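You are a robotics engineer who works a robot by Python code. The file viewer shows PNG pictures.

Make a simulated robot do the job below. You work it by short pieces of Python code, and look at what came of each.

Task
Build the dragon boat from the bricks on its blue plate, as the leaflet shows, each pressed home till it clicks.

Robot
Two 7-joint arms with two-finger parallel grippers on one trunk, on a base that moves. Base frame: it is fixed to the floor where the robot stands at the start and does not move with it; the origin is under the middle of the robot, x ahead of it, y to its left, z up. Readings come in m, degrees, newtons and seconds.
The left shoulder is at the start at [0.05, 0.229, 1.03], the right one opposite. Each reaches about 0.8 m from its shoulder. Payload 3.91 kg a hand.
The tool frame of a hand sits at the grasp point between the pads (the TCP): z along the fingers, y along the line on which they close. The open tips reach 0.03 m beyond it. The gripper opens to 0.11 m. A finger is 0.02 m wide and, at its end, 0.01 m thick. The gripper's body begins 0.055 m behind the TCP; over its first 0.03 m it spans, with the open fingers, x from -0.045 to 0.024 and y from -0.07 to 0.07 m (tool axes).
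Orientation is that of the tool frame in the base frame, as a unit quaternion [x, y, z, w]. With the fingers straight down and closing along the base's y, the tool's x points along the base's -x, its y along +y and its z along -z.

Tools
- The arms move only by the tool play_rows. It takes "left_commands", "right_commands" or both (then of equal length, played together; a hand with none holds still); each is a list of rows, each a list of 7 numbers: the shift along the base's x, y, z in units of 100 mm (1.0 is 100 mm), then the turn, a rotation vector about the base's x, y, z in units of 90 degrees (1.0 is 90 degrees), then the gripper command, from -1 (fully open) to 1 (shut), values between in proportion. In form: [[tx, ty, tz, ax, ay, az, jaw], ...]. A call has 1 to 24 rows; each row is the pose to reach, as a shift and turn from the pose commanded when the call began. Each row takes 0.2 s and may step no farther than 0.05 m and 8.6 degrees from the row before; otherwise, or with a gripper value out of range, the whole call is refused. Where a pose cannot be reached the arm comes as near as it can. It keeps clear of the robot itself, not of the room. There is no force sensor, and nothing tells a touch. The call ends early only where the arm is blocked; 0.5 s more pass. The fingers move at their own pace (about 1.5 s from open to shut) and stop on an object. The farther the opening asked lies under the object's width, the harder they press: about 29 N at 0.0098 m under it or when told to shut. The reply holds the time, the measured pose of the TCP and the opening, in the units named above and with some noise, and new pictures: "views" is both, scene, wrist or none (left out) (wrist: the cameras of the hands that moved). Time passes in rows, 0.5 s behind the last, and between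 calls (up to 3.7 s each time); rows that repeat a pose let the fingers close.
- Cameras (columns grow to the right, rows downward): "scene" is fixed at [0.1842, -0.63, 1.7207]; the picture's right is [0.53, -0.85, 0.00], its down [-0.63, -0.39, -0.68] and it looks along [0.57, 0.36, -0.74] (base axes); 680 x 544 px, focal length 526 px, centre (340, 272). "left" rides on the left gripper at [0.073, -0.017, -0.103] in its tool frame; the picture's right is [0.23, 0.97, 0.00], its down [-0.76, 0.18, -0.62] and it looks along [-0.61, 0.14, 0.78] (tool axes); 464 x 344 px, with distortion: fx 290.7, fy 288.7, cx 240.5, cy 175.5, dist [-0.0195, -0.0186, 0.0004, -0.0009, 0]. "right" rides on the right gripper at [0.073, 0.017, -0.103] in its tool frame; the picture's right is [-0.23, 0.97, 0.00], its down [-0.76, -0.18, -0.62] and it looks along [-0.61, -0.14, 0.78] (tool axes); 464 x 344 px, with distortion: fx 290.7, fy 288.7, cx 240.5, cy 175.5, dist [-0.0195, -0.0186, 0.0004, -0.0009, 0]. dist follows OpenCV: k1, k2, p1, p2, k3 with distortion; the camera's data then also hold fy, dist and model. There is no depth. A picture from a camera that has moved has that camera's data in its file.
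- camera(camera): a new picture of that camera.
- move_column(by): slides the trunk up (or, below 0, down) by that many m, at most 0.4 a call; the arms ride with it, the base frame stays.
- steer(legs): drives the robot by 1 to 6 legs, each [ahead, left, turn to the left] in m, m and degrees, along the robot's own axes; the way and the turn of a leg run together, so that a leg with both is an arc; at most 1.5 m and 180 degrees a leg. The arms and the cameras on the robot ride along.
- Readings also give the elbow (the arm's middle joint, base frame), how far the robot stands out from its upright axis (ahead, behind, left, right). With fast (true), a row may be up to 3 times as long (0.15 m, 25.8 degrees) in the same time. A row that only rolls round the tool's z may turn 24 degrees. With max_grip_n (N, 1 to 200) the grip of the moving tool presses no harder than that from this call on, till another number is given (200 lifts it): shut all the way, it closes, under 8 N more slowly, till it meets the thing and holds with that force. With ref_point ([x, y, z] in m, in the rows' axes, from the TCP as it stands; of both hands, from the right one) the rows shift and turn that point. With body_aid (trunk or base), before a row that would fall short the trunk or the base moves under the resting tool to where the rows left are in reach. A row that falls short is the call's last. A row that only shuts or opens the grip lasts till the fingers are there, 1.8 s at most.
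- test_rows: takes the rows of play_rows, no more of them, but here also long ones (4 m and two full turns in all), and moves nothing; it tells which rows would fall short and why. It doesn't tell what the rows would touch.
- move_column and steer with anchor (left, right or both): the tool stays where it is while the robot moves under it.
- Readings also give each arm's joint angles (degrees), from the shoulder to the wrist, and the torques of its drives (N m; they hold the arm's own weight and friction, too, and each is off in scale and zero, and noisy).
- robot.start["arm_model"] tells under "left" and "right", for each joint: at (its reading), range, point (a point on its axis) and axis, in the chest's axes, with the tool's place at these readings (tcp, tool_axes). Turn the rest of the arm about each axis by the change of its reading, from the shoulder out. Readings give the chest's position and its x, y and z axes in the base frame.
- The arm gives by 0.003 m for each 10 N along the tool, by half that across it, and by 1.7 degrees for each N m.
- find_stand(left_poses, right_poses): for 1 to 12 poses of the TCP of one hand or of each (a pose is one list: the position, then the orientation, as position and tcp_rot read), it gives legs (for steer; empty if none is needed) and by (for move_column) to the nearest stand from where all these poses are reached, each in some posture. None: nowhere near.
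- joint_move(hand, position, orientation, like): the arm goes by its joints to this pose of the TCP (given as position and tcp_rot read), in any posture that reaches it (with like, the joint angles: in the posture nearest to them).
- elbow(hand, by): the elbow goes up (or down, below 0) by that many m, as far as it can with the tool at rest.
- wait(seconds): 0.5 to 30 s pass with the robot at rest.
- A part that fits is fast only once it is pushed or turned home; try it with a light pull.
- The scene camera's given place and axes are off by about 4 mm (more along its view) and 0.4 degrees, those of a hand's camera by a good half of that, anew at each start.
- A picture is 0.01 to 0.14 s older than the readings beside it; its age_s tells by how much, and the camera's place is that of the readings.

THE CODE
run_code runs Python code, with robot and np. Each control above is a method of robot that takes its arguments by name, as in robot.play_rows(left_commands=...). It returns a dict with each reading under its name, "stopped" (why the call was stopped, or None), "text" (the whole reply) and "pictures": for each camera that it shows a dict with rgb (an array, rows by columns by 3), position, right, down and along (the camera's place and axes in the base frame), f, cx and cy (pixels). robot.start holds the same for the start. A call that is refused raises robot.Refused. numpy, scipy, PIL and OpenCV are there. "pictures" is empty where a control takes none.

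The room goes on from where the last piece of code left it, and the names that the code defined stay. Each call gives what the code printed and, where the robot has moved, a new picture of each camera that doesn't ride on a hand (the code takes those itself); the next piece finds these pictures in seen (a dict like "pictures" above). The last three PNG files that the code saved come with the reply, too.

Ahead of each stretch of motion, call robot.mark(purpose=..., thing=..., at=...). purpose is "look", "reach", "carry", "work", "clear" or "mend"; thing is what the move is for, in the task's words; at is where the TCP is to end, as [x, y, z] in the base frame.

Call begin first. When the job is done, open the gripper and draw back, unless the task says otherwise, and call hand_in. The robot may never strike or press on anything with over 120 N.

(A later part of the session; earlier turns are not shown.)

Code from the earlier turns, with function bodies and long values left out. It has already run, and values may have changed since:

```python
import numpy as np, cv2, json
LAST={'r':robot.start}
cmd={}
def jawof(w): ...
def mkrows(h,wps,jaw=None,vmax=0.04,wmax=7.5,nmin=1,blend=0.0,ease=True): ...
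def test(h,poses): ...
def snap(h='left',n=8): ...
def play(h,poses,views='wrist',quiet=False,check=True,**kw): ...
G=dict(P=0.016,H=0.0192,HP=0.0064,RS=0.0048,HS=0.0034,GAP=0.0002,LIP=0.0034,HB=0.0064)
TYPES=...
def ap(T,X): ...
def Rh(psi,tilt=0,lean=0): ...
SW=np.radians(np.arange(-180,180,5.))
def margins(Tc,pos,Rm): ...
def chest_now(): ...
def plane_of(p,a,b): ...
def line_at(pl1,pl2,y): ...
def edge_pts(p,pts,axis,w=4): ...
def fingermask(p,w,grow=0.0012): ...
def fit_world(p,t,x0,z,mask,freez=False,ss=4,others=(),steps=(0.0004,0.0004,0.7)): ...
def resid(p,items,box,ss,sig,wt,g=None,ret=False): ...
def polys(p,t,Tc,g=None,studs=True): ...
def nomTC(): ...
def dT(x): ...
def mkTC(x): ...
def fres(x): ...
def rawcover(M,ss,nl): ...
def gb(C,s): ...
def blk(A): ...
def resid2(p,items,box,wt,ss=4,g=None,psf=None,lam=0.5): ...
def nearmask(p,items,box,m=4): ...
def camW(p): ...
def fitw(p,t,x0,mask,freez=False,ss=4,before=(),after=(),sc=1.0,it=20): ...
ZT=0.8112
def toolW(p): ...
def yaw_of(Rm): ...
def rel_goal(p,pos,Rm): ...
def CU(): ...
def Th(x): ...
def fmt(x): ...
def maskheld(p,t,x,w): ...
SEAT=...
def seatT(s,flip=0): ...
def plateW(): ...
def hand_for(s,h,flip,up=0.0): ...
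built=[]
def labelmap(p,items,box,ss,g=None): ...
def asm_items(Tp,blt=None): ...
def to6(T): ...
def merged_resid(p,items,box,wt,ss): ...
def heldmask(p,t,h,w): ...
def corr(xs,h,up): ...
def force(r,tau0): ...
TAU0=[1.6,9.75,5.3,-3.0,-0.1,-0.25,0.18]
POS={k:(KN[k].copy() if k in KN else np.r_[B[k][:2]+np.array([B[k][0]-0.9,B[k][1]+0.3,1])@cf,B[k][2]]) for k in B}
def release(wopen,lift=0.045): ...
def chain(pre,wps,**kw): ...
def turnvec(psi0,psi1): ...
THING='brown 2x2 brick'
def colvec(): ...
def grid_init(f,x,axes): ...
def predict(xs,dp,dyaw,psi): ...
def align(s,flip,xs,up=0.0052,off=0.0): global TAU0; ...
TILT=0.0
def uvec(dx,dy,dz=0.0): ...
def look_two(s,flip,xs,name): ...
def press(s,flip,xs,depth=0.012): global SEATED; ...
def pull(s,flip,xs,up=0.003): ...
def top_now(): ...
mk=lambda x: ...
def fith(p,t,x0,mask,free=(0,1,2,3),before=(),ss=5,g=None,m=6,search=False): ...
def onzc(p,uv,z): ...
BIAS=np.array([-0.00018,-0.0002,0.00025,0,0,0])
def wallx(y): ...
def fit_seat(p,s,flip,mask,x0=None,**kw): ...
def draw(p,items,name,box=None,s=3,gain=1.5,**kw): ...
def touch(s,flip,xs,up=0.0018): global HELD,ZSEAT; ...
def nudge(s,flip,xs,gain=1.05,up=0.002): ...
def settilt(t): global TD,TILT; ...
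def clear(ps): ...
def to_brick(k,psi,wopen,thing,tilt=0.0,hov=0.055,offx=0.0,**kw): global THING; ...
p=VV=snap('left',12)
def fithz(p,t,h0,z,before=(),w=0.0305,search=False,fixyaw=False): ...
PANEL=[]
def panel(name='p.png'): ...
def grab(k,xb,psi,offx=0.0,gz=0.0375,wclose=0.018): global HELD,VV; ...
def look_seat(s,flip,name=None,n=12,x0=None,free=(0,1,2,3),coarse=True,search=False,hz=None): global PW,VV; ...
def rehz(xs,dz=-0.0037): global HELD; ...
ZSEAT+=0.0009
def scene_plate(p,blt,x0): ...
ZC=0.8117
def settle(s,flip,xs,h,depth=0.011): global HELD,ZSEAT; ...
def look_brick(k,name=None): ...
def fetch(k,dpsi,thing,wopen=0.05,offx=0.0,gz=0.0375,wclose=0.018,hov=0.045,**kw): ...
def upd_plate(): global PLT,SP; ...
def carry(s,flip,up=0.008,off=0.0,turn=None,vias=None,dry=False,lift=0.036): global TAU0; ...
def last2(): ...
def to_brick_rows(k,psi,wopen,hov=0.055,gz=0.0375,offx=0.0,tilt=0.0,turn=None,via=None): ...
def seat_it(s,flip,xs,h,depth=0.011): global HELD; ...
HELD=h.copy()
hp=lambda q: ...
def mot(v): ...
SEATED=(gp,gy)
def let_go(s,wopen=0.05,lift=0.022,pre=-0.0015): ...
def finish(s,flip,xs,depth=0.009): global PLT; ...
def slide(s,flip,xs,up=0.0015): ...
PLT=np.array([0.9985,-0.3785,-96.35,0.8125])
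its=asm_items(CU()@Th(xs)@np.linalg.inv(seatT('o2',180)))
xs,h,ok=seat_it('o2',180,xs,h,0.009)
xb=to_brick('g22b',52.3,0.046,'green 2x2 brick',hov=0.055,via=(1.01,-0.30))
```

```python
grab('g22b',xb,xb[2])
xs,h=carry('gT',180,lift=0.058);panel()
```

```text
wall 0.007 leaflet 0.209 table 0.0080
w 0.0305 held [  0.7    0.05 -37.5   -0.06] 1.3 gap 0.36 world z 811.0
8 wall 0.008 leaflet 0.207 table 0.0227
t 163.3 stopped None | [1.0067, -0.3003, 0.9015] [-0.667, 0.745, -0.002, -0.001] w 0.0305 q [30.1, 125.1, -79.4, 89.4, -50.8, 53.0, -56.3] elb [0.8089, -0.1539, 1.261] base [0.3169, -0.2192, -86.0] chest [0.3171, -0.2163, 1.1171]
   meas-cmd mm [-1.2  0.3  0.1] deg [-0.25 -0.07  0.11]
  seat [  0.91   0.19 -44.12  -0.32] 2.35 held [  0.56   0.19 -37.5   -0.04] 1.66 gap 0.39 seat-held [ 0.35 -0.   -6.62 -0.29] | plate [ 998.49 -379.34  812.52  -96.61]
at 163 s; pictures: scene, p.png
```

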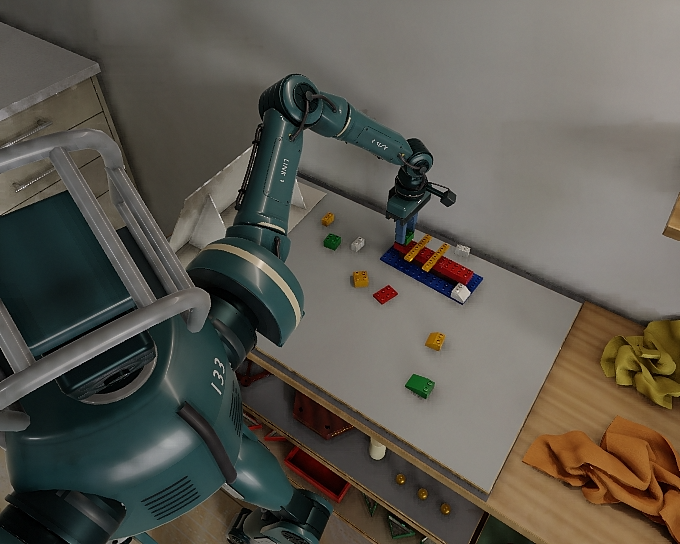

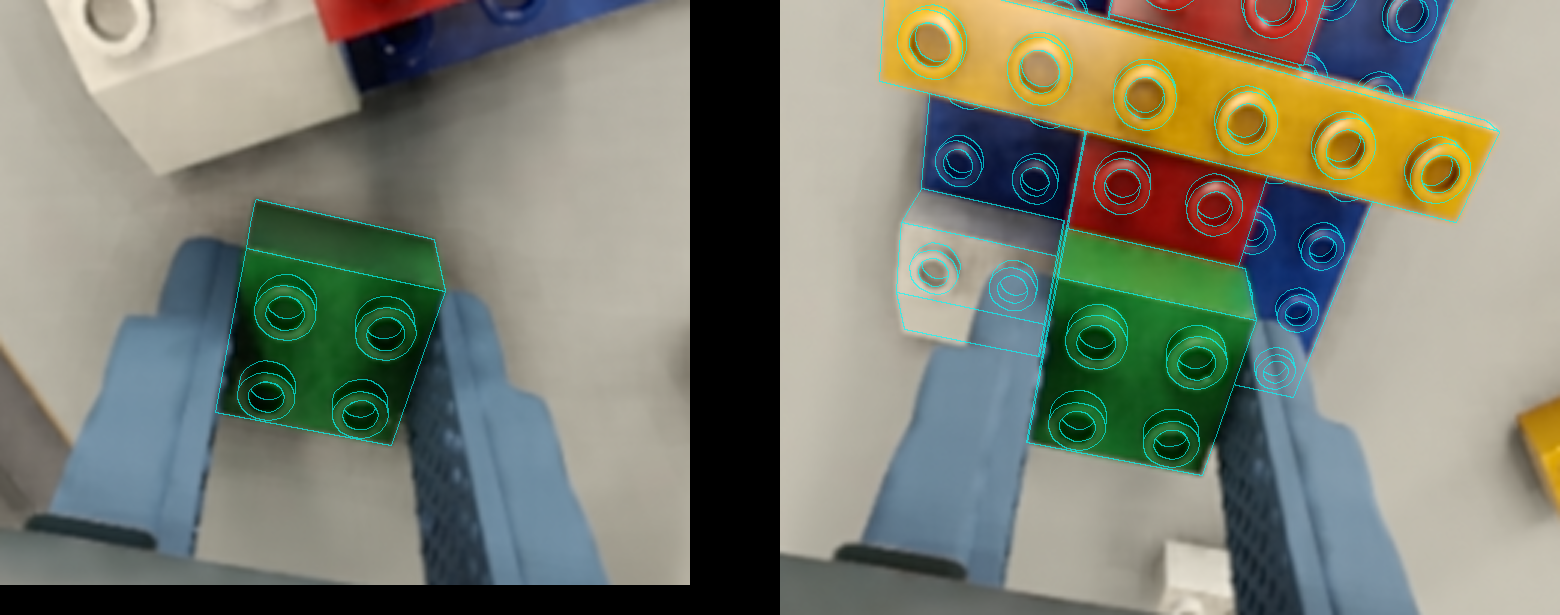

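```python
xs,h,ok=seat_it('gT',180,xs,h,0.010);last2()
```

```text
touch: F [-1.5 -0.7  2.7]
  seat [ -0.01   1.07 -40.97   0.11] 2.39 held [  0.57   0.16 -37.5    0.02] 1.64 gap 0.48 seat-held [-0.58  0.91 -3.47  0.09] | plate [ 997.43 -378.65  812.41  -96.69]
slide [-0.6   1.67] F [2.3 0.5 1.2]
  seat [  0.73  -0.47 -40.95   0.17] 2.34 held [  0.59   0.12 -37.5   -0.1 ] 1.67 gap 0.42 seat-held [ 0.14 -0.6  -3.45  0.27] | plate [ 997.54 -379.02  812.85  -96.58]
slide [ 0.71 -0.86] F [-0.2 -1.1  1.6]
  seat [  0.18  -0.26 -40.36   0.07] 2.42 held [  0.6    0.12 -37.5   -0.07] 1.67 gap 0.44 seat-held [-0.42 -0.38 -2.86  0.14] | plate [1000.07 -379.46  812.71  -96.6 ]
pressed: F [-4.4 -4.  17.9] meas-cmd [0.2 0.6 8.6]
  seat [  0.17  -0.1  -36.83  -0.02] 2.21 held [  0.63   0.2  -37.5   -0.22] 1.67 gap 0.50 seat-held [-0.47 -0.3   0.67  0.2 ] | plate [ 997.94 -379.01  812.71  -96.67]
HOME went down mm 3.53
at 167 s; pictures: scene, p.png
```

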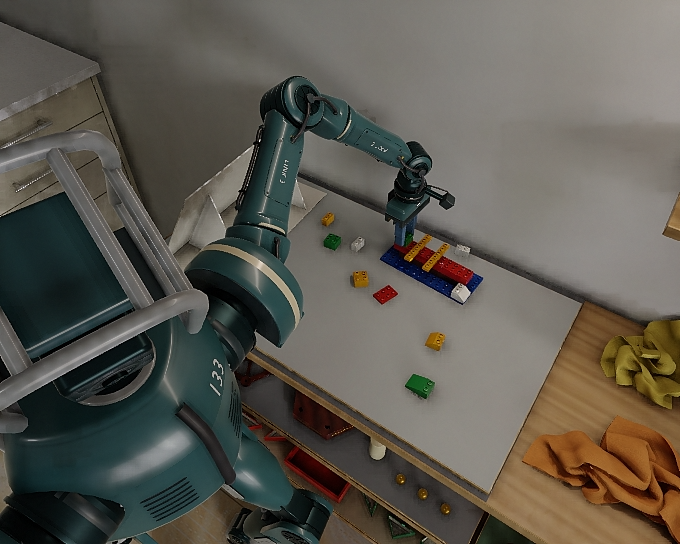

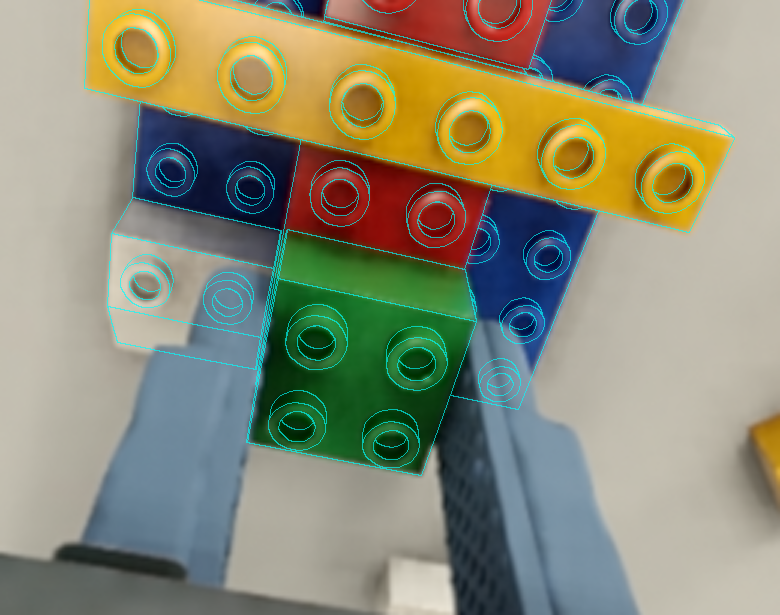

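```python
def slide(s,flip,xs,up=0.001):
    d=(xs-BIAS-HELD)[:2];n=np.linalg.norm(d);d=d*(n+0.0005)/n;gp=cmd['left'][0]+uvec(d[0],d[1]);gp[2]=ZSEAT;j=cmd['left'][2]
    r=play('left',[(gp+[0,0,dz],cmd['left'][1],j) for dz in (0.0016,up)],quiet=True)
    print('slide',np.round(d*1e3,2),'F',force(r,TAU0))
    return look_seat(s,flip,x0=np.r_[(HELD+BIAS)[:4],xs[4:]]+[0,0,-0.0035,0,0,0])
let_go('gT',0.05)
POS['o22']=np.array([0.7215,-0.0875,82.1])
for psi in (172,262):
  for via in (None,(0.90,-0.17),(0.92,-0.12)):
    ps,end=to_brick_rows('o22',psi,0.05,hov=0.035,via=via,turn=psi-84);ps2=ps+chain(ps,[(end,ps[-1][1])]);print(psi,via,len(ps),clear(ps2),test('left',ps2))
for z in (0.85,0.885):
    mg,Q,E=margins(chest_now(),[0.7215,-0.0875,z],Rh(172))
    for i in range(36,52,2): print(z,np.degrees(SW[i]).round(),mg[1,1,i].round(),np.round(Q[1,1,i]),np.round(E[i],2))
```

```text
172 None 12 wall 0.069 leaflet 0.069 table 0.0075 every row is in reach
172 (0.9, -0.17) 13 wall 0.068 leaflet 0.069 table 0.0075 every row is in reach
172 (0.92, -0.12) 14 wall 0.064 leaflet 0.069 table 0.0075 every row is in reach
262 None 23 wall 0.063 leaflet 0.043 table 0.0075 every row is in reach
262 (0.9, -0.17) 23 wall 0.065 leaflet 0.043 table 0.0075 every row is in reach
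262 (0.92, -0.12) 23 wall 0.064 leaflet 0.042 table 0.0075 every row is in reach
0.85 0.0 -13.0 [  28.  149. -137.  139.  177.    0.  132.] [ 0.71 -0.1   1.34]
0.85 10.0 4.0 [  21.  143. -136.  139.   93.   10. -141.] [ 0.74 -0.14  1.34]
0.85 20.0 7.0 [  12.  136. -134.  139.   94.   19. -138.] [ 0.77 -0.17  1.32]
0.85 30.0 7.0 [   2.  130. -131.  139.   95.   28. -137.] [ 0.79 -0.21  1.3 ]
0.85 40.0 7.0 [ -10.  124. -125.  139.   97.   38. -135.] [ 0.81 -0.25  1.28]
0.85 50.0 7.0 [ -25.  119. -116.  139.   99.   47. -133.] [ 0.83 -0.28  1.25]
0.85 60.0 7.0 [ -44.  116. -103.  139.  100.   57. -131.] [ 0.84 -0.31  1.21]
0.85 70.0 1.0 [ -65.  115.  -88.  139.  103.   66. -129.] [ 0.84 -0.33  1.17]
0.885 0.0 -9.0 [  21.  156. -133.  141.    0.    7.  -51.] [ 0.68 -0.13  1.37]
0.885 10.0 -2.0 [  14.  149. -134.  141.   57.   12. -105.] [ 0.71 -0.16  1.37]
0.885 20.0 4.0 [   6.  143. -133.  141.   73.   21. -120.] [ 0.74 -0.2   1.35]
0.885 30.0 4.0 [  -4.  137. -130.  141.   81.   30. -125.] [ 0.77 -0.23  1.33]
0.885 40.0 4.0 [ -14.  131. -127.  141.   86.   39. -127.] [ 0.8  -0.27  1.31]
0.885 50.0 4.0 [ -27.  126. -120.  141.   89.   49. -127.] [ 0.81 -0.29  1.27]
0.885 60.0 4.0 [ -42.  122. -111.  141.   92.   58. -127.] [ 0.83 -0.32  1.23]
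0.885 70.0 4.0 [ -60.  119. -100.  141.   95.   68. -127.] [ 0.84 -0.34  1.19]
at 168 s; pictures: scene
```

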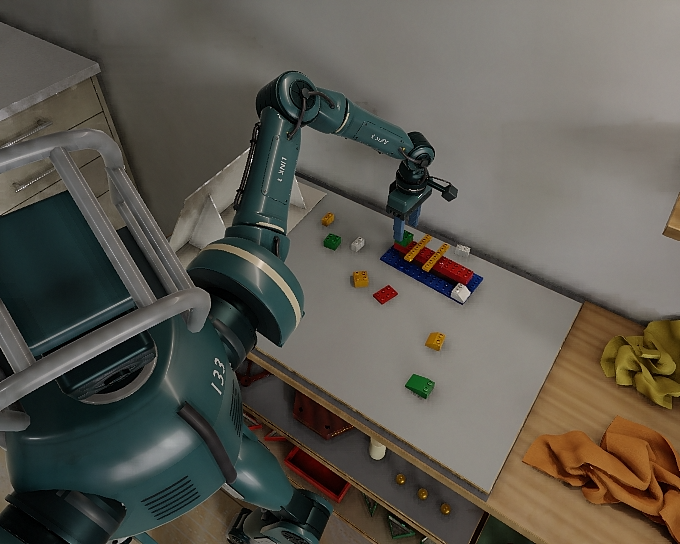

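```python
fetch('o22',90,'orange 2x2 brick',hov=0.035)
PANEL[:]=PANEL[-1:]
try:
    xs,h=carry('or',180,lift=0.034)
finally: panel()
```

```text
wall 0.069 leaflet 0.069 table 0.0075
t 171.6 stopped None | [0.7199, -0.0861, 0.8825] [0.998, -0.067, 0.0, -0.001] w 0.0506 q [11.3, 146.5, -133.8, 141.4, 66.9, 14.6, -114.5] elb [0.727, -0.175, 1.3608] base [0.3169, -0.2192, -86.0] chest [0.3167, -0.216, 1.1184]
   meas-cmd mm [-1.6  1.4 -1.2] deg [ 0.11 -0.01  0.22]
o22 [721.42 -85.79 811.2   82.35] 2.01 was [ 0.7215 -0.0875 82.1   ] cam-cmd [-1.1  2.1 -2.6]
plate [  0.998   -0.3785 -96.4441   0.8125] 7.8 used
wall 0.306 leaflet 0.069 table 0.0080
w 0.0304 held [  3.31   0.25 -37.5    0.44] 2.33 gap 0.31 world z 809.3
16 wall 0.063 leaflet 0.072 table 0.0223
Traceback (most recent call last):
  File "code91", line 5, in <module>
    xs,h=carry('or',180,lift=0.034)
         ~~~~~^^^^^^^^^^^^^^^^^^^^^
  File "code73", line 15, in carry
    r=play('left',ps);TAU0=r['left_joint torques']
  File "code12", line 5, in play
    if 'every row is in reach' not in t: raise RuntimeError('NOT PLAYED: '+t)
                                         ^^^^^^^^^^^^^^^^^^^^^^^^^^^^^^^^^^^^
RuntimeError: NOT PLAYED: left hand would fall short: row 6, 7, 8, 9, 10, 11 (row 6: joint 2 at its end (1 is at the shoulder); short by 0.008 m and 2.0 degrees; another posture of the arm reaches the last pose; with body_aid the robot looks for a place from which the rows are in reach)
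at 174 s; pictures: scene, p.png
```

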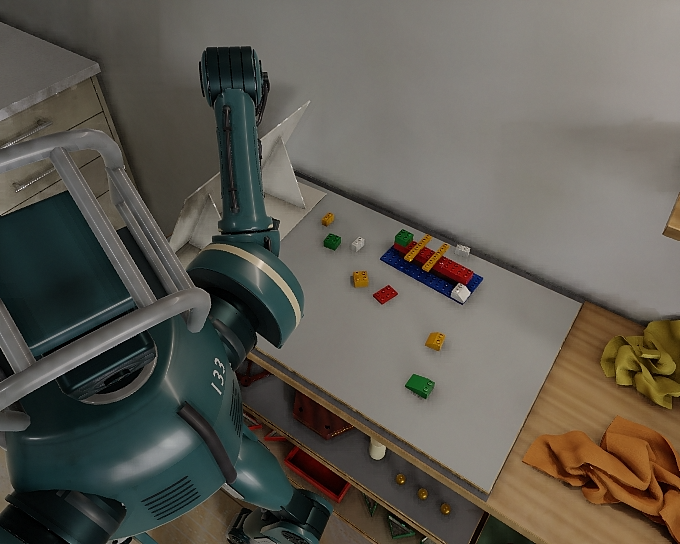

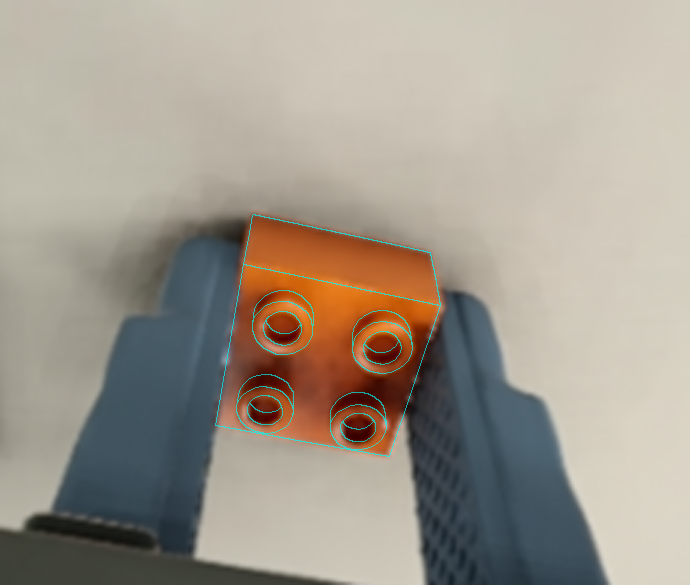

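```python
def best_z(p,t,h,its,w,zs):
    out=[fithz(p,t,h,z,its,w) for z in zs]
    print('  z scan',[(round(z*1e3,1),round(o[1],3),round(o[2]*1e3,2)) for z,o in zip(zs,out)]);return out
o=best_z(VV,'22',HELD,(),0.0304,[-0.0345,-0.0355,-0.0365,-0.0375,-0.0385])
HELD=o[2][0].copy();HELD[3]=0.1
VI=[(np.array([0.86,-0.14,0.887]),0.35),(np.array([0.94,-0.27,0.918]),0.7)]
ps=carry('or',180,lift=0.034,vias=VI,dry=True)
if 'every row' in test('left',ps):
    xs,h=carry('or',180,lift=0.034,vias=VI);panel()
    best_z(VV,'22',h,asm_items(CU()@Th(xs)@np.linalg.inv(seatT('or',180))),0.0304,[-0.0345,-0.0355,-0.0365,-0.0375]);
```

```text
z scan [(-34.5, np.float64(2.252), np.float64(0.77)), (-35.5, np.float64(2.24), np.float64(0.51)), (-36.5, np.float64(2.26), np.float64(0.42)), (-37.5, np.float64(2.354), np.float64(0.34)), (-38.5, np.float64(2.441), np.float64(0.17))]
16 wall 0.064 leaflet 0.072 table 0.0223
every row is in reach
16 wall 0.064 leaflet 0.072 table 0.0223
t 177.2 stopped None | [0.9938, -0.4269, 0.9009] [-0.667, 0.745, 0.0, -0.002] w 0.0304 q [-34.9, 138.1, -53.7, 84.1, 11.4, 44.5, -82.4] elb [0.7776, -0.3703, 1.293] base [0.3169, -0.2192, -86.0] chest [0.3168, -0.2151, 1.1192]
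   meas-cmd mm [1.5 2.2 0.5] deg [-0.15  0.17  0.33]
  seat [  0.6    1.02 -44.64  -0.12] 2.21 held [  2.54   0.   -36.5    0.07] 1.98 gap 0.22 seat-held [-1.94  1.02 -8.14 -0.18] | plate [ 998.17 -379.61  812.51  -96.59]
  z scan [(-34.5, np.float64(1.97), np.float64(0.5)), (-35.5, np.float64(1.944), np.float64(0.31)), (-36.5, np.float64(1.975), np.float64(0.23)), (-37.5, np.float64(2.044), np.float64(0.07))]
at 177 s; pictures: scene, p.png
```

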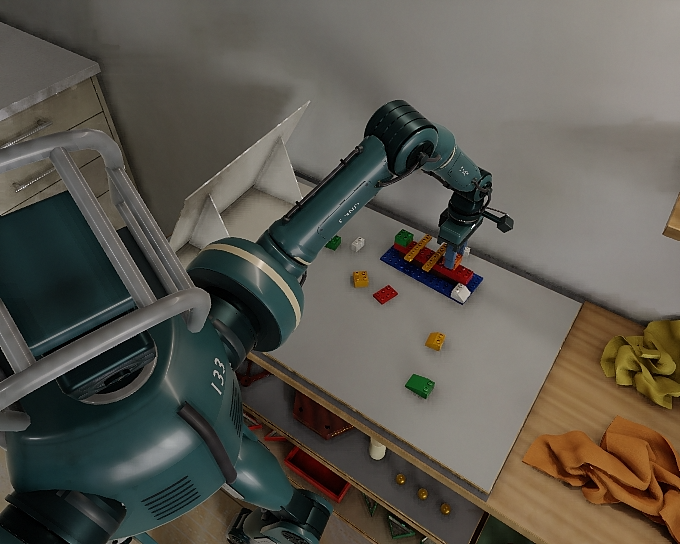

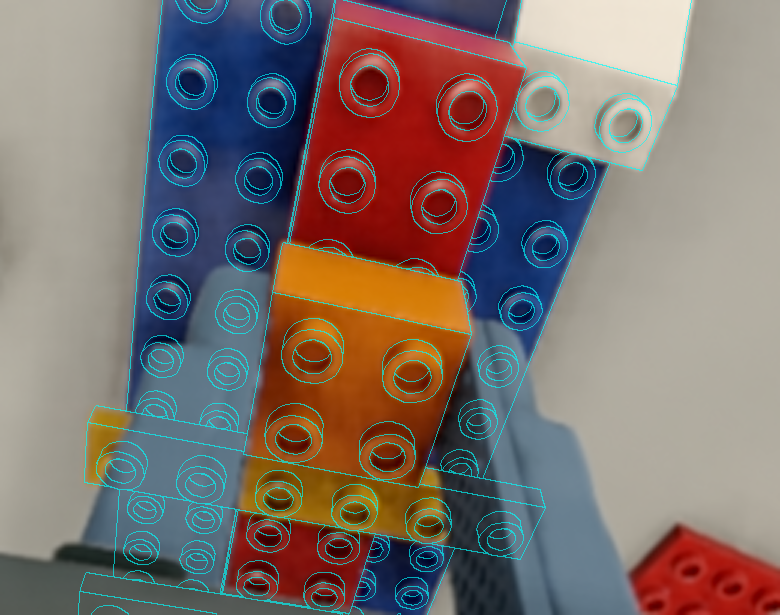

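```python
def refine_z(s,flip,xs,h,zprior):
    global HELD
    t=SEAT[s][0];its=asm_items(CU()@Th(xs)@np.linalg.inv(seatT(s,flip)));w=LAST['r']['left_grip_width']
    zs=zprior+np.array([-0.002,-0.001,0,0.001,0.002]);o=[fithz(VV,t,h,z,its,w) for z in zs];e=np.array([a[1] for a in o])
    c=np.polyfit((zs-zprior)*1e3,e,2);zm=np.clip(-c[1]/2/c[0],-2,2)*1e-3 if c[0]>0.002 else 0.0
    z=zprior+0.5*zm;h,_,g_=fithz(VV,t,h,z,its,w);print('  z scan',e.round(3),'gaps',[round(a[2]*1e3,2) for a in o],'-> held',fmt(h)[:4]);HELD=h.copy();return h
h=refine_z('or',180,xs,h,-0.0357)
xs,h,ok=seat_it('or',180,xs,h,0.010);last2()
```

```text
z scan [2.091 1.973 1.939 1.951 2.047] gaps [np.float64(0.11), np.float64(0.26), np.float64(0.35), np.float64(0.4), np.float64(0.54)] -> held [  2.03  -0.13 -35.62  -0.11]
touch: F [1.3 3.2 5.3]
  seat [  2.32  -0.05 -39.29  -0.2 ] 2.16 held [  2.05  -0.09 -35.62  -0.18] 1.98 gap 0.29 seat-held [ 0.27  0.04 -3.67 -0.02] | plate [ 998.09 -379.02  811.6   -96.66]
slide [0.89 0.47] F [2.9 2.1 7.5]
  seat [  2.31  -0.04 -39.09  -0.2 ] 2.21 held [  2.04  -0.08 -35.62  -0.16] 2.02 gap 0.30 seat-held [ 0.28  0.04 -3.47 -0.05] | plate [ 997.58 -379.09  812.12  -96.72]
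slide [0.9  0.48] F [5.4 0.2 6.1]
  seat [  2.32  -0.07 -38.9   -0.15] 2.29 held [  2.04  -0.07 -35.62  -0.06] 2.08 gap 0.28 seat-held [ 0.27 -0.   -3.28 -0.09] | plate [ 998.6  -379.29  812.88  -96.68]
pressed: F [ 4.9  4.2 21.4] meas-cmd [ 0.5 -1.4 11.7]
  seat [  2.35   0.1  -36.2   -0.12] 2.23 held [  1.99  -0.01 -35.62  -0.08] 2.23 gap 0.43 seat-held [ 0.37  0.11 -0.58 -0.04] | plate [ 997.97 -378.9   811.83  -96.8 ]
HOME went down mm 2.69
at 180 s; pictures: scene, p.png
```

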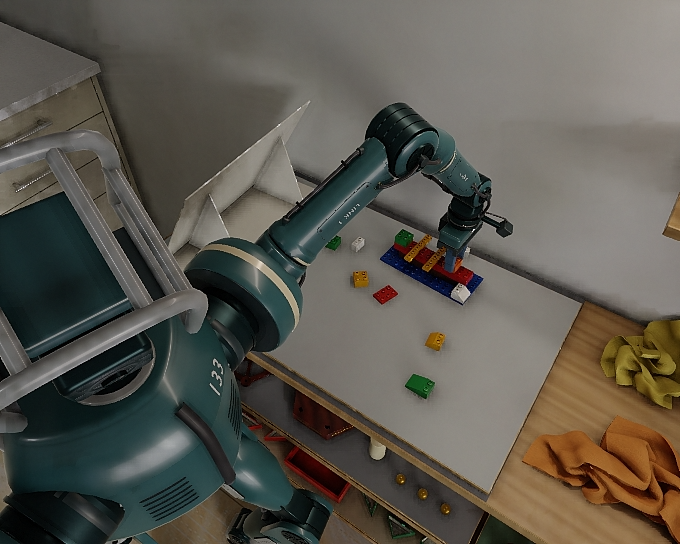

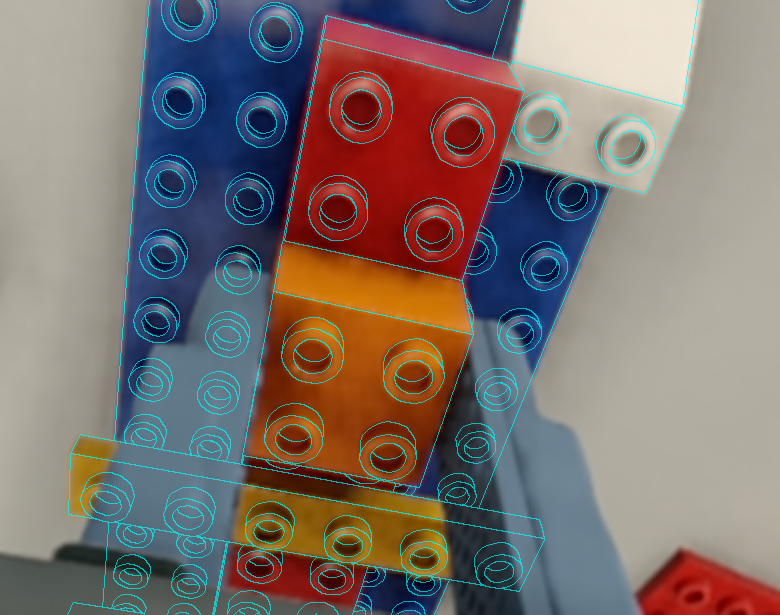

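```python
SEATED=(SEATED[0]-uvec(0.0017,0.0009),SEATED[1])
def settle(s,flip,xs,h,depth=0.011):
    global HELD,ZSEAT
    for i in range(5):
        if np.abs((h-HELD)[:3]).max()>0.001: print('CHECK: held moved');return xs,h,False
        HELD[:2]=h[:2];F=force(LAST['r'],TAU0)[2]
        if xs[2]-HELD[2]<-0.0041 and F>2.0:
            ZSEAT+=min(-(xs[2]-HELD[2])-0.004,0.0015);rehz(xs,-0.004);print('   rests higher: held',fmt(HELD)[:3])
        d=xs-BIAS-HELD;n=np.hypot(d[0],d[1]);dz=xs[2]-HELD[2]
        if n>0.0035: print('CHECK');return xs,h,False
        if n<0.00056 or (n<0.0007 and dz>-0.0031): break
        if i==4: print('NOT ALIGNED');return xs,h,False
        xs,h=(slide if n<0.0015 else nudge)(s,flip,xs)
    return finish(s,flip,xs,depth)
def finish(s,flip,xs,depth=0.009):
    global PLT
    z0=xs[2];xs,h=press(s,flip,xs,depth);d=xs-h;drop=xs[2]-z0
    v=h[:3]+[0,0,0.01]-np.linalg.inv(CU())[:3,3];k=v[0]/v[2];gap=-(d[0]-k*d[2])/(-k)
    ok=d[2]>-0.001 and np.hypot(d[0],d[1])<0.0012 and gap<0.0006
    print('HOME' if ok else 'NOT HOME','went down mm %.2f'%(drop*1e3),'gap by sight line mm %.2f'%(gap*1e3))
    PLT=np.array([PW[0],PW[1],PW[3],PLT[3]])
    return xs,h,ok
BIAS=np.array([-0.0001,-0.00015,0.00015,0,0,0])
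let_go('or',0.05)
POS['g22a']=np.array([0.9484,-0.1385,4.3])
fetch('g22a',90,'green 2x2 brick',hov=0.045)
PANEL[:]=PANEL[-1:]
try: xs,h=carry('gH',180,off=0.0035,lift=0.04,vias=[(np.array([0.945,-0.22,0.915]),0.5),((0.955,-0.33),0.9)])
finally: panel()
```

```text
wall 0.068 leaflet 0.120 table 0.0075
t 184.4 stopped None | [0.9483, -0.1384, 0.8919] [0.735, -0.678, -0.002, 0.0] w 0.0508 q [4.6, 134.6, -105.1, 101.7, 11.0, 33.7, -109.5] elb [0.7831, -0.2105, 1.3235] base [0.3169, -0.2192, -86.0] chest [0.3175, -0.2152, 1.1196]
   meas-cmd mm [-0.1  0.1 -1.8] deg [0.16 0.17 0.32]
g22a [ 948.44 -137.57  811.2     3.49] 1.52 was [ 0.9484 -0.1385  4.3   ] cam-cmd [ 0.3  0.8 -2.7]
plate [  0.9975  -0.3788 -96.5486   0.8125] 7.9 used
wall 0.124 leaflet 0.120 table 0.0080
w 0.0306 held [  0.05   0.09 -37.5    0.57] 1.39 gap 0.63 world z 812.2
13 wall 0.066 leaflet 0.121 table 0.0218
t 189.2 stopped None | [0.989, -0.46, 0.9025] [-0.664, 0.748, 0.002, -0.002] w 0.0306 q [-33.7, 135.9, -46.2, 80.8, 0.3, 46.1, -71.5] elb [0.7837, -0.3635, 1.2865] base [0.3169, -0.2192, -86.0] chest [0.3162, -0.2153, 1.1181]
   meas-cmd mm [0.9 1.8 1.1] deg [0.02 0.32 0.43]
  seat [  1.47   1.46 -45.82   0.24] 2.01 held [  0.1    0.05 -37.5    0.15] 1.73 gap 0.28 seat-held [ 1.36  1.4  -8.32  0.09] | plate [ 996.4  -378.84  812.58  -96.67]
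at 189 s; pictures: scene, p.png
```

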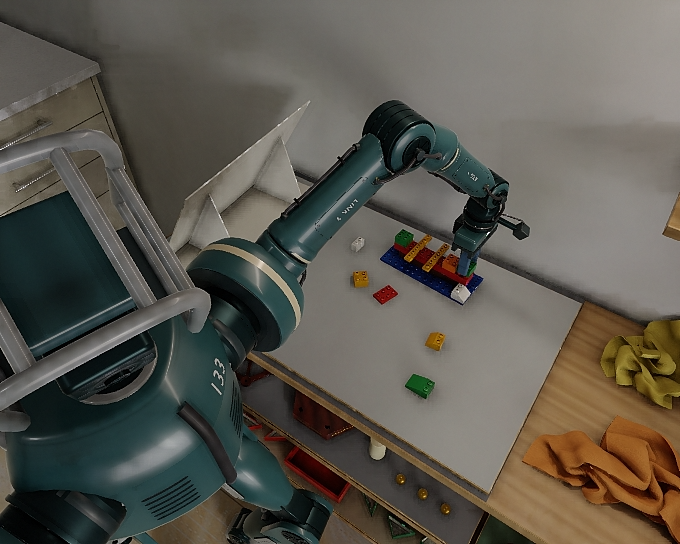

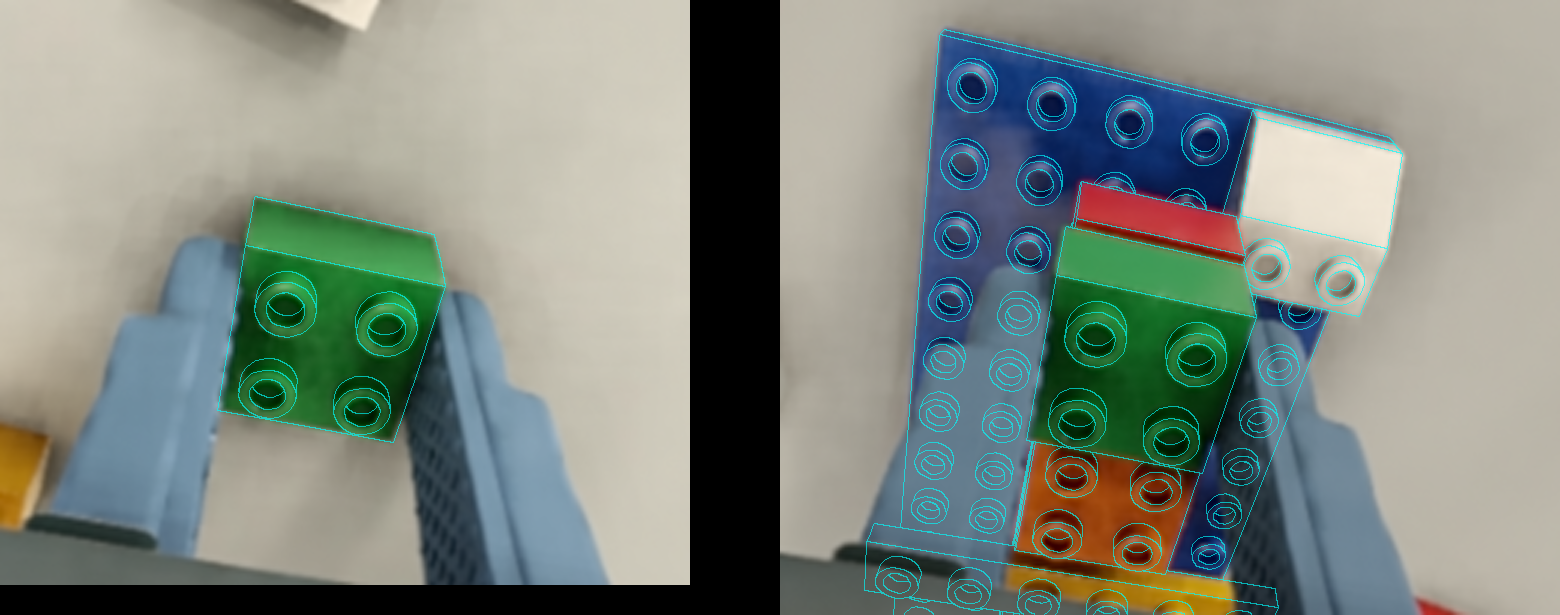

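```python
xs,h,ok=seat_it('gH',180,xs,h,0.010);last2()
```

```text
touch: F [-0.3  2.   2.5]
  seat [  0.22  -0.21 -40.81   0.34] 1.98 held [  0.05  -0.04 -37.5    0.15] 1.79 gap 0.40 seat-held [ 0.17 -0.17 -3.31  0.19] | plate [ 996.75 -380.68  812.39  -96.6 ]
pressed: F [ 3.1  9.2 21.5] meas-cmd [ 1.1  0.9 11.6]
  seat [  0.32  -0.1  -37.71   0.2 ] 2.02 held [  0.25  -0.06 -37.5    0.23] 1.75 gap 0.37 seat-held [ 0.07 -0.04 -0.21 -0.03] | plate [ 998.18 -380.03  812.37  -96.81]
HOME went down mm 3.10 gap by sight line mm 0.08
at 191 s; pictures: scene, p.png
```

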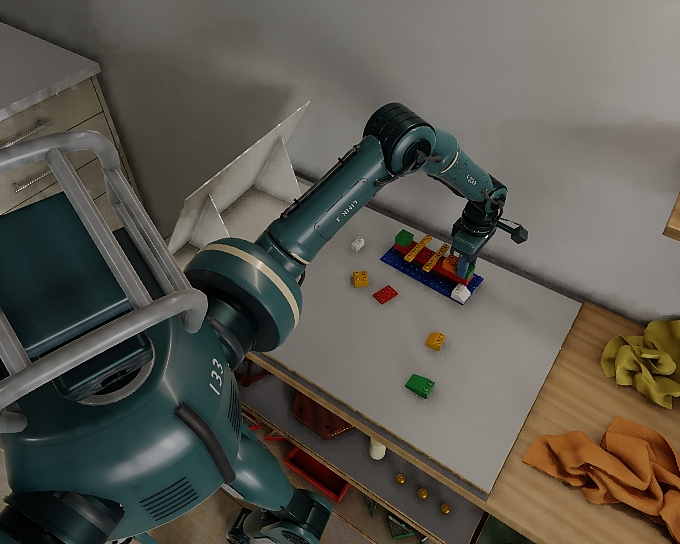

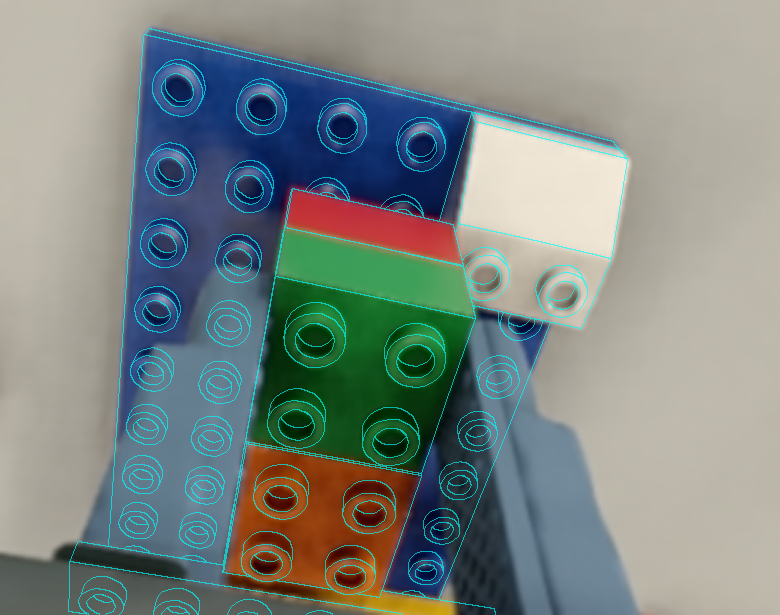

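```python
def model_clear(ps,skip=()):
    """least distance of hand points from the built bricks"""
    best=1;Pi=plateW()
    for p,R_,j in ps:
        w=0.11*(1-j)/2
        fing=[[x,s*(w/2+t*(0.01 if z>0.008 else 0.02)),z] for x in(-.0105,0,.0105) for s in(-1,1) for t in(0,0.5,1) for z in np.arange(0.03,-0.056,-0.005)]
        body=[[x,y,-0.055] for x in np.linspace(-.045,.024,6) for y in np.linspace(-.058,.058,9)]+[[x,y,-0.087] for x in(0.06,0.08,0.1) for y in(-.04,-.017,.005)]
        X=np.array(fing+body)@R_.T+p
        for s in built:
            if s in skip: continue
            t=SEAT[s][0];nx,ny,hk,_=TYPES[t];L=ap(np.linalg.inv(Pi@seatT(s)),X);hh=G[hk]+0.0045
            d=np.maximum(np.abs(L-[0,0,hh/2])-[nx*0.008,ny*0.008,hh/2],0);best=min(best,np.linalg.norm(d,axis=1).min())
    return 'model %.4f'%best
POS['w12b']=np.array([1.0895,-0.418,6.0]);built.append('gH')
for tl in (-18,-21,-24):
    ux=np.array([np.cos(np.radians(6)),np.sin(np.radians(6))]);ps=[(np.r_[POS['w12b'][:2]+0.03*np.sin(np.radians(tl))*ux,ZC+0.0375],Rh(6,tl),jawof(0.048))]
    print(tl,clear(ps),model_clear(ps))
built.pop()
```

```text
-18 wall 0.002 leaflet 0.408 table 0.0061 model 0.0136
-21 wall 0.007 leaflet 0.409 table 0.0061 model 0.0110
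-24 wall 0.012 leaflet 0.411 table 0.0061 model 0.0085
at 191 s; pictures: none, as the robot has not moved
```

```python
def to_brick(k,psi,wopen,thing,tilt=0.0,hov=0.055,offx=0.0,dry=False,**kw):
    global THING
    ps,end=to_brick_rows(k,psi,wopen,tilt=tilt,hov=hov,offx=offx+hov*np.tan(np.radians(tilt))*kw.pop('slant',1.0),**kw)
    end=np.r_[POS[k][:2]+offx*np.array([np.cos(np.radians(psi)),np.sin(np.radians(psi))]),end[2]]
    ps2=ps+chain(ps,[(end,ps[-1][1],None,0.015)]);t=test('left',ps2);mc_=model_clear(ps2[1:]);print(len(ps),clear(ps2),mc_)
    if dry: print(t);return
    if 'every row' not in t or float(mc_.split()[1])<0.004: raise RuntimeError(t+mc_)
    THING=thing;robot.mark(purpose='reach',thing=THING,at=end.tolist())
    play('left',ps);settilt(tilt);return look_brick(k)
let_go('gH',0.048)
xb=to_brick('w12b',6.0,0.048,'white 1x2 brick',tilt=-23,hov=0.065,offx=-0.0117,via=(1.02,-0.44),slant=0.6);panel()
```

```text
11 wall 0.010 leaflet 0.403 table 0.0056 model 0.0091
t 195.1 stopped None | [1.0613, -0.4201, 0.9134] [-0.053, 0.979, 0.011, 0.198] w 0.0476 q [-25.7, 133.5, -50.3, 85.6, -35.8, 26.4, -122.8] elb [0.7923, -0.3305, 1.2936] base [0.3169, -0.2192, -86.0] chest [0.3167, -0.2144, 1.118]
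   meas-cmd mm [-0.1  0.9 -0.3] deg [0.02 0.13 0.2 ]
w12b [1083.02 -421.06  811.2     4.83] 1.94 was [ 1.0895 -0.418   6.    ] cam-cmd [-0.3  0.1  0.2]
Traceback (most recent call last):
  File "code97", line 12, in <module>
    xb=to_brick('w12b',6.0,0.048,'white 1x2 brick',tilt=-23,hov=0.065,offx=-0.0117,via=(1.02,-0.44),slant=0.6);panel()
  File "code97", line 10, in to_brick
    play('left',ps);settilt(tilt);return look_brick(k)
                                         ~~~~~~~~~~^^^
  File "code72", line 21, in look_brick
    if np.hypot(*(x[:2]-POS[k][:2]))>0.0065 or abs(x[2]-POS[k][2])>5: panel();raise RuntimeError('brick not where expected')
                                                                              ^^^^^^^^^^^^^^^^^^^^^^^^^^^^^^^^^^^^^^^^^^^^^^
RuntimeError: brick not where expected
at 195 s; pictures: scene, p.png
```

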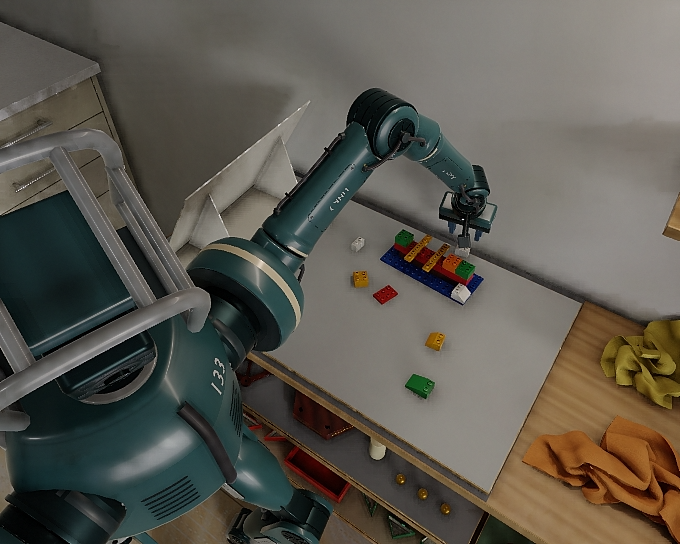

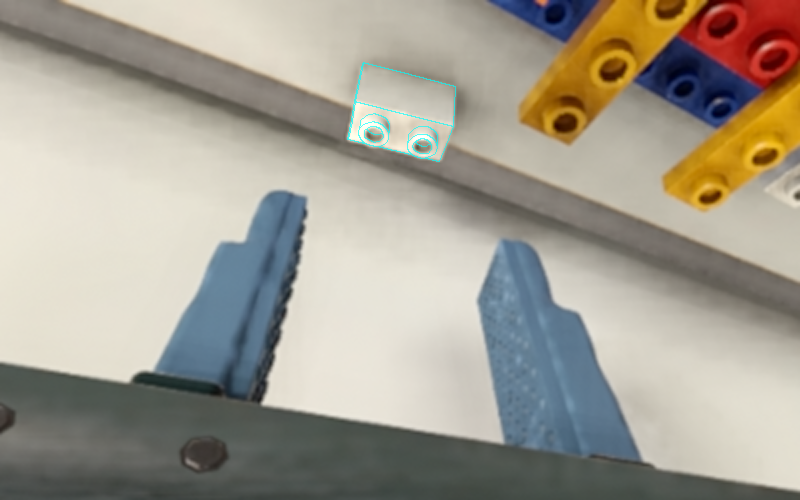

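```python
import inspect
from PIL import Image
POS['w12b']=np.array([1.0835,-0.4211,4.83])
xb=look_brick('w12b');print(xb)
sc=snap('scene',8)
Image.fromarray(np.uint8(np.clip(sc['rgb'],0,255))).resize((1360,1088),Image.LANCZOS).save('s.png')
Image.fromarray(np.uint8(np.clip(VV['rgb'],0,255))).resize((1160,860),Image.LANCZOS).save('l.png')
psi=xb[2];offx=-0.0105;gz=0.0375
ux=np.array([np.cos(np.radians(psi)),np.sin(np.radians(psi))]);pos=np.r_[xb[:2]+offx*ux,ZT+gz]
gp,gy=rel_goal(VV,pos,Rh(psi));R_=Rh(gy,TILT);gp[2]=ZC+gz
ps=mkrows('left',[(gp+np.r_[0.022*np.tan(np.radians(TILT))*ux,0.022],R_),(gp,R_,None,0.02)],blend=0.5)+[(gp,R_,jawof(0.018))]
print(gp,gy,clear(ps),model_clear(ps),test('left',ps))
panel()
```

```text
w12b [1083.04 -421.1   811.2     5.65] 1.99 was [ 1.0835 -0.4211  4.83  ] cam-cmd [-0.3  0.1  0.2]
[ 1.083  -0.4211  5.6454  0.8112]
[ 1.0729 -0.4222  0.8492] 5.697480771907266 wall 0.015 leaflet 0.406 table 0.0061 model 0.0050 every row is in reach
at 195 s; pictures: scene, s.png, l.png, p.png
```

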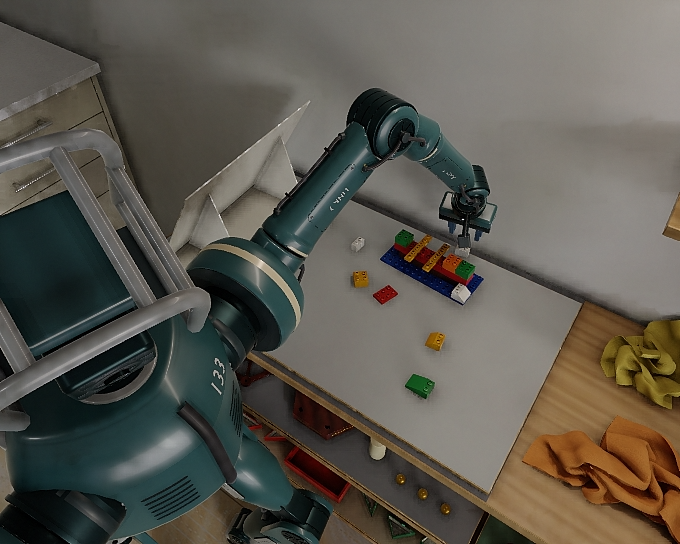

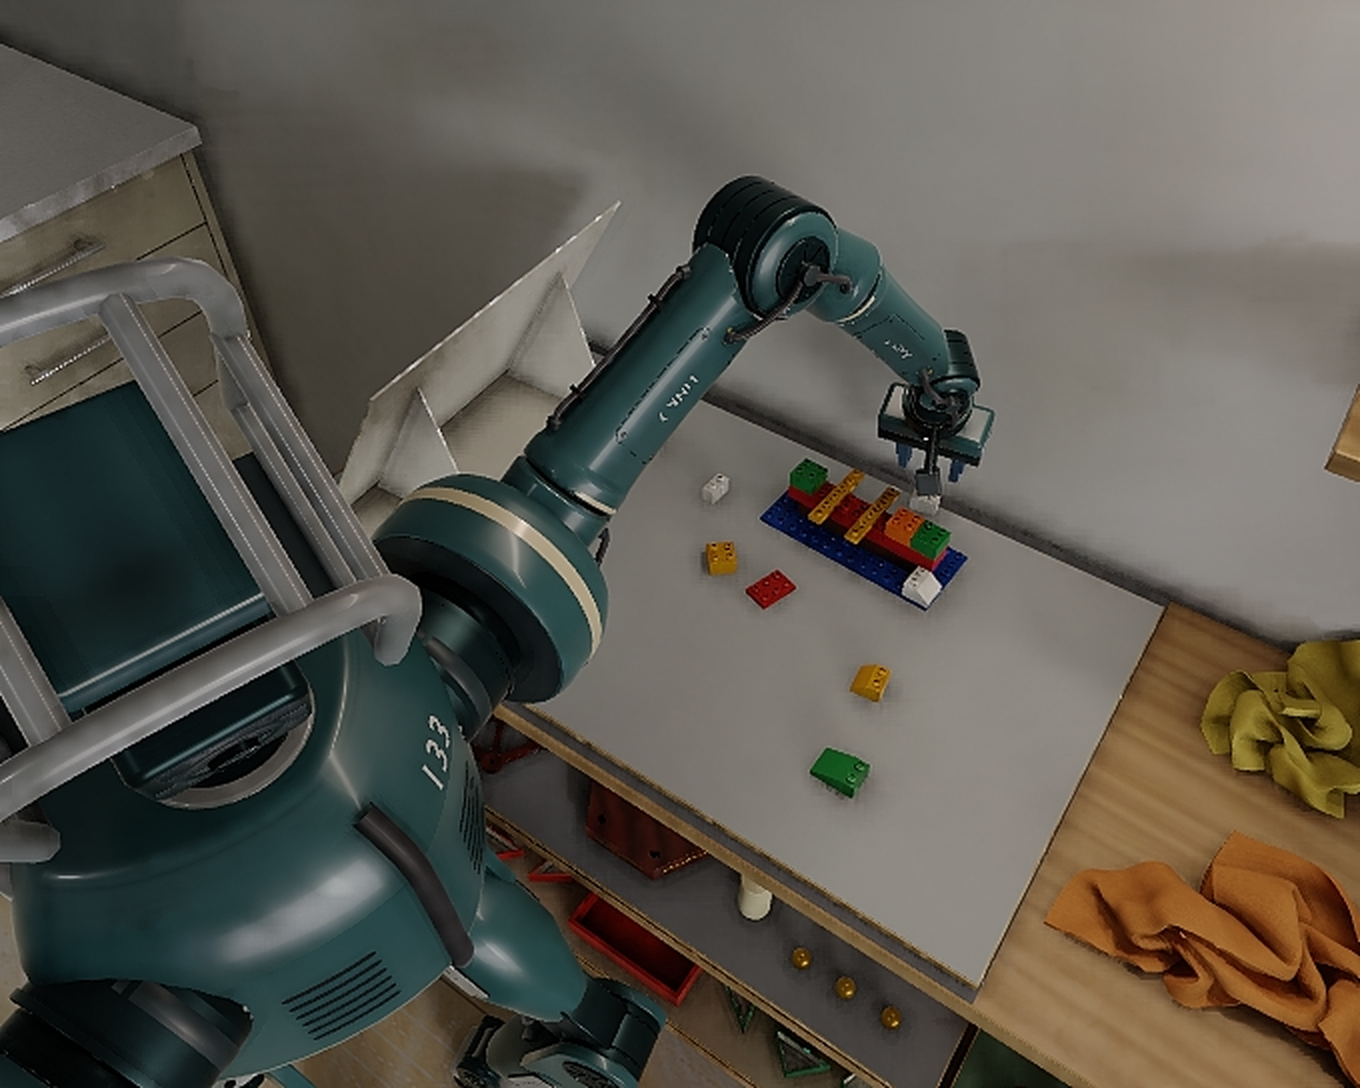

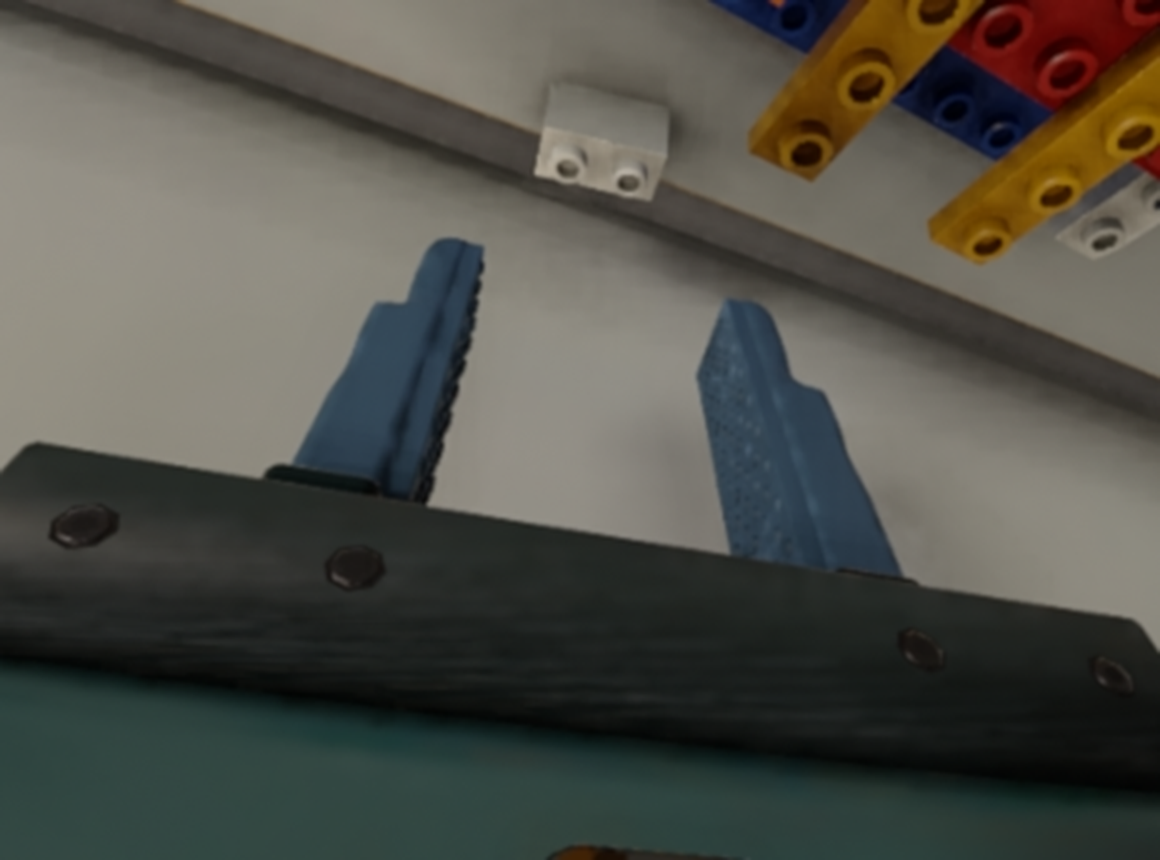

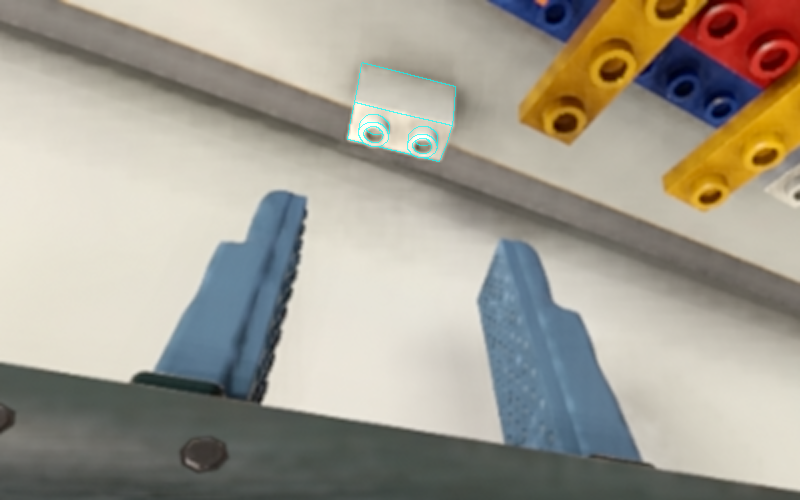

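```python
xb=np.array([1.0835,-0.4211,5.4,ZT])
robot.mark(purpose='reach',thing=THING,at=[1.0732,-0.4222,0.8492])
h=grab('w12b',xb,5.4,offx=-0.0105,gz=0.0375)
ps=carry('m1',180,dry=True,lift=0.07)
print(model_clear(ps))
panel()
```

```text
wall 0.015 leaflet 0.406 table 0.0061
w 0.0305 held [  8.55  -0.18 -37.5    0.9 ] 2.33 gap 0.42 world z 811.0
14 wall 0.014 leaflet 0.366 table 0.0207
every row is in reach
model 0.0093
at 197 s; pictures: scene, p.png
```

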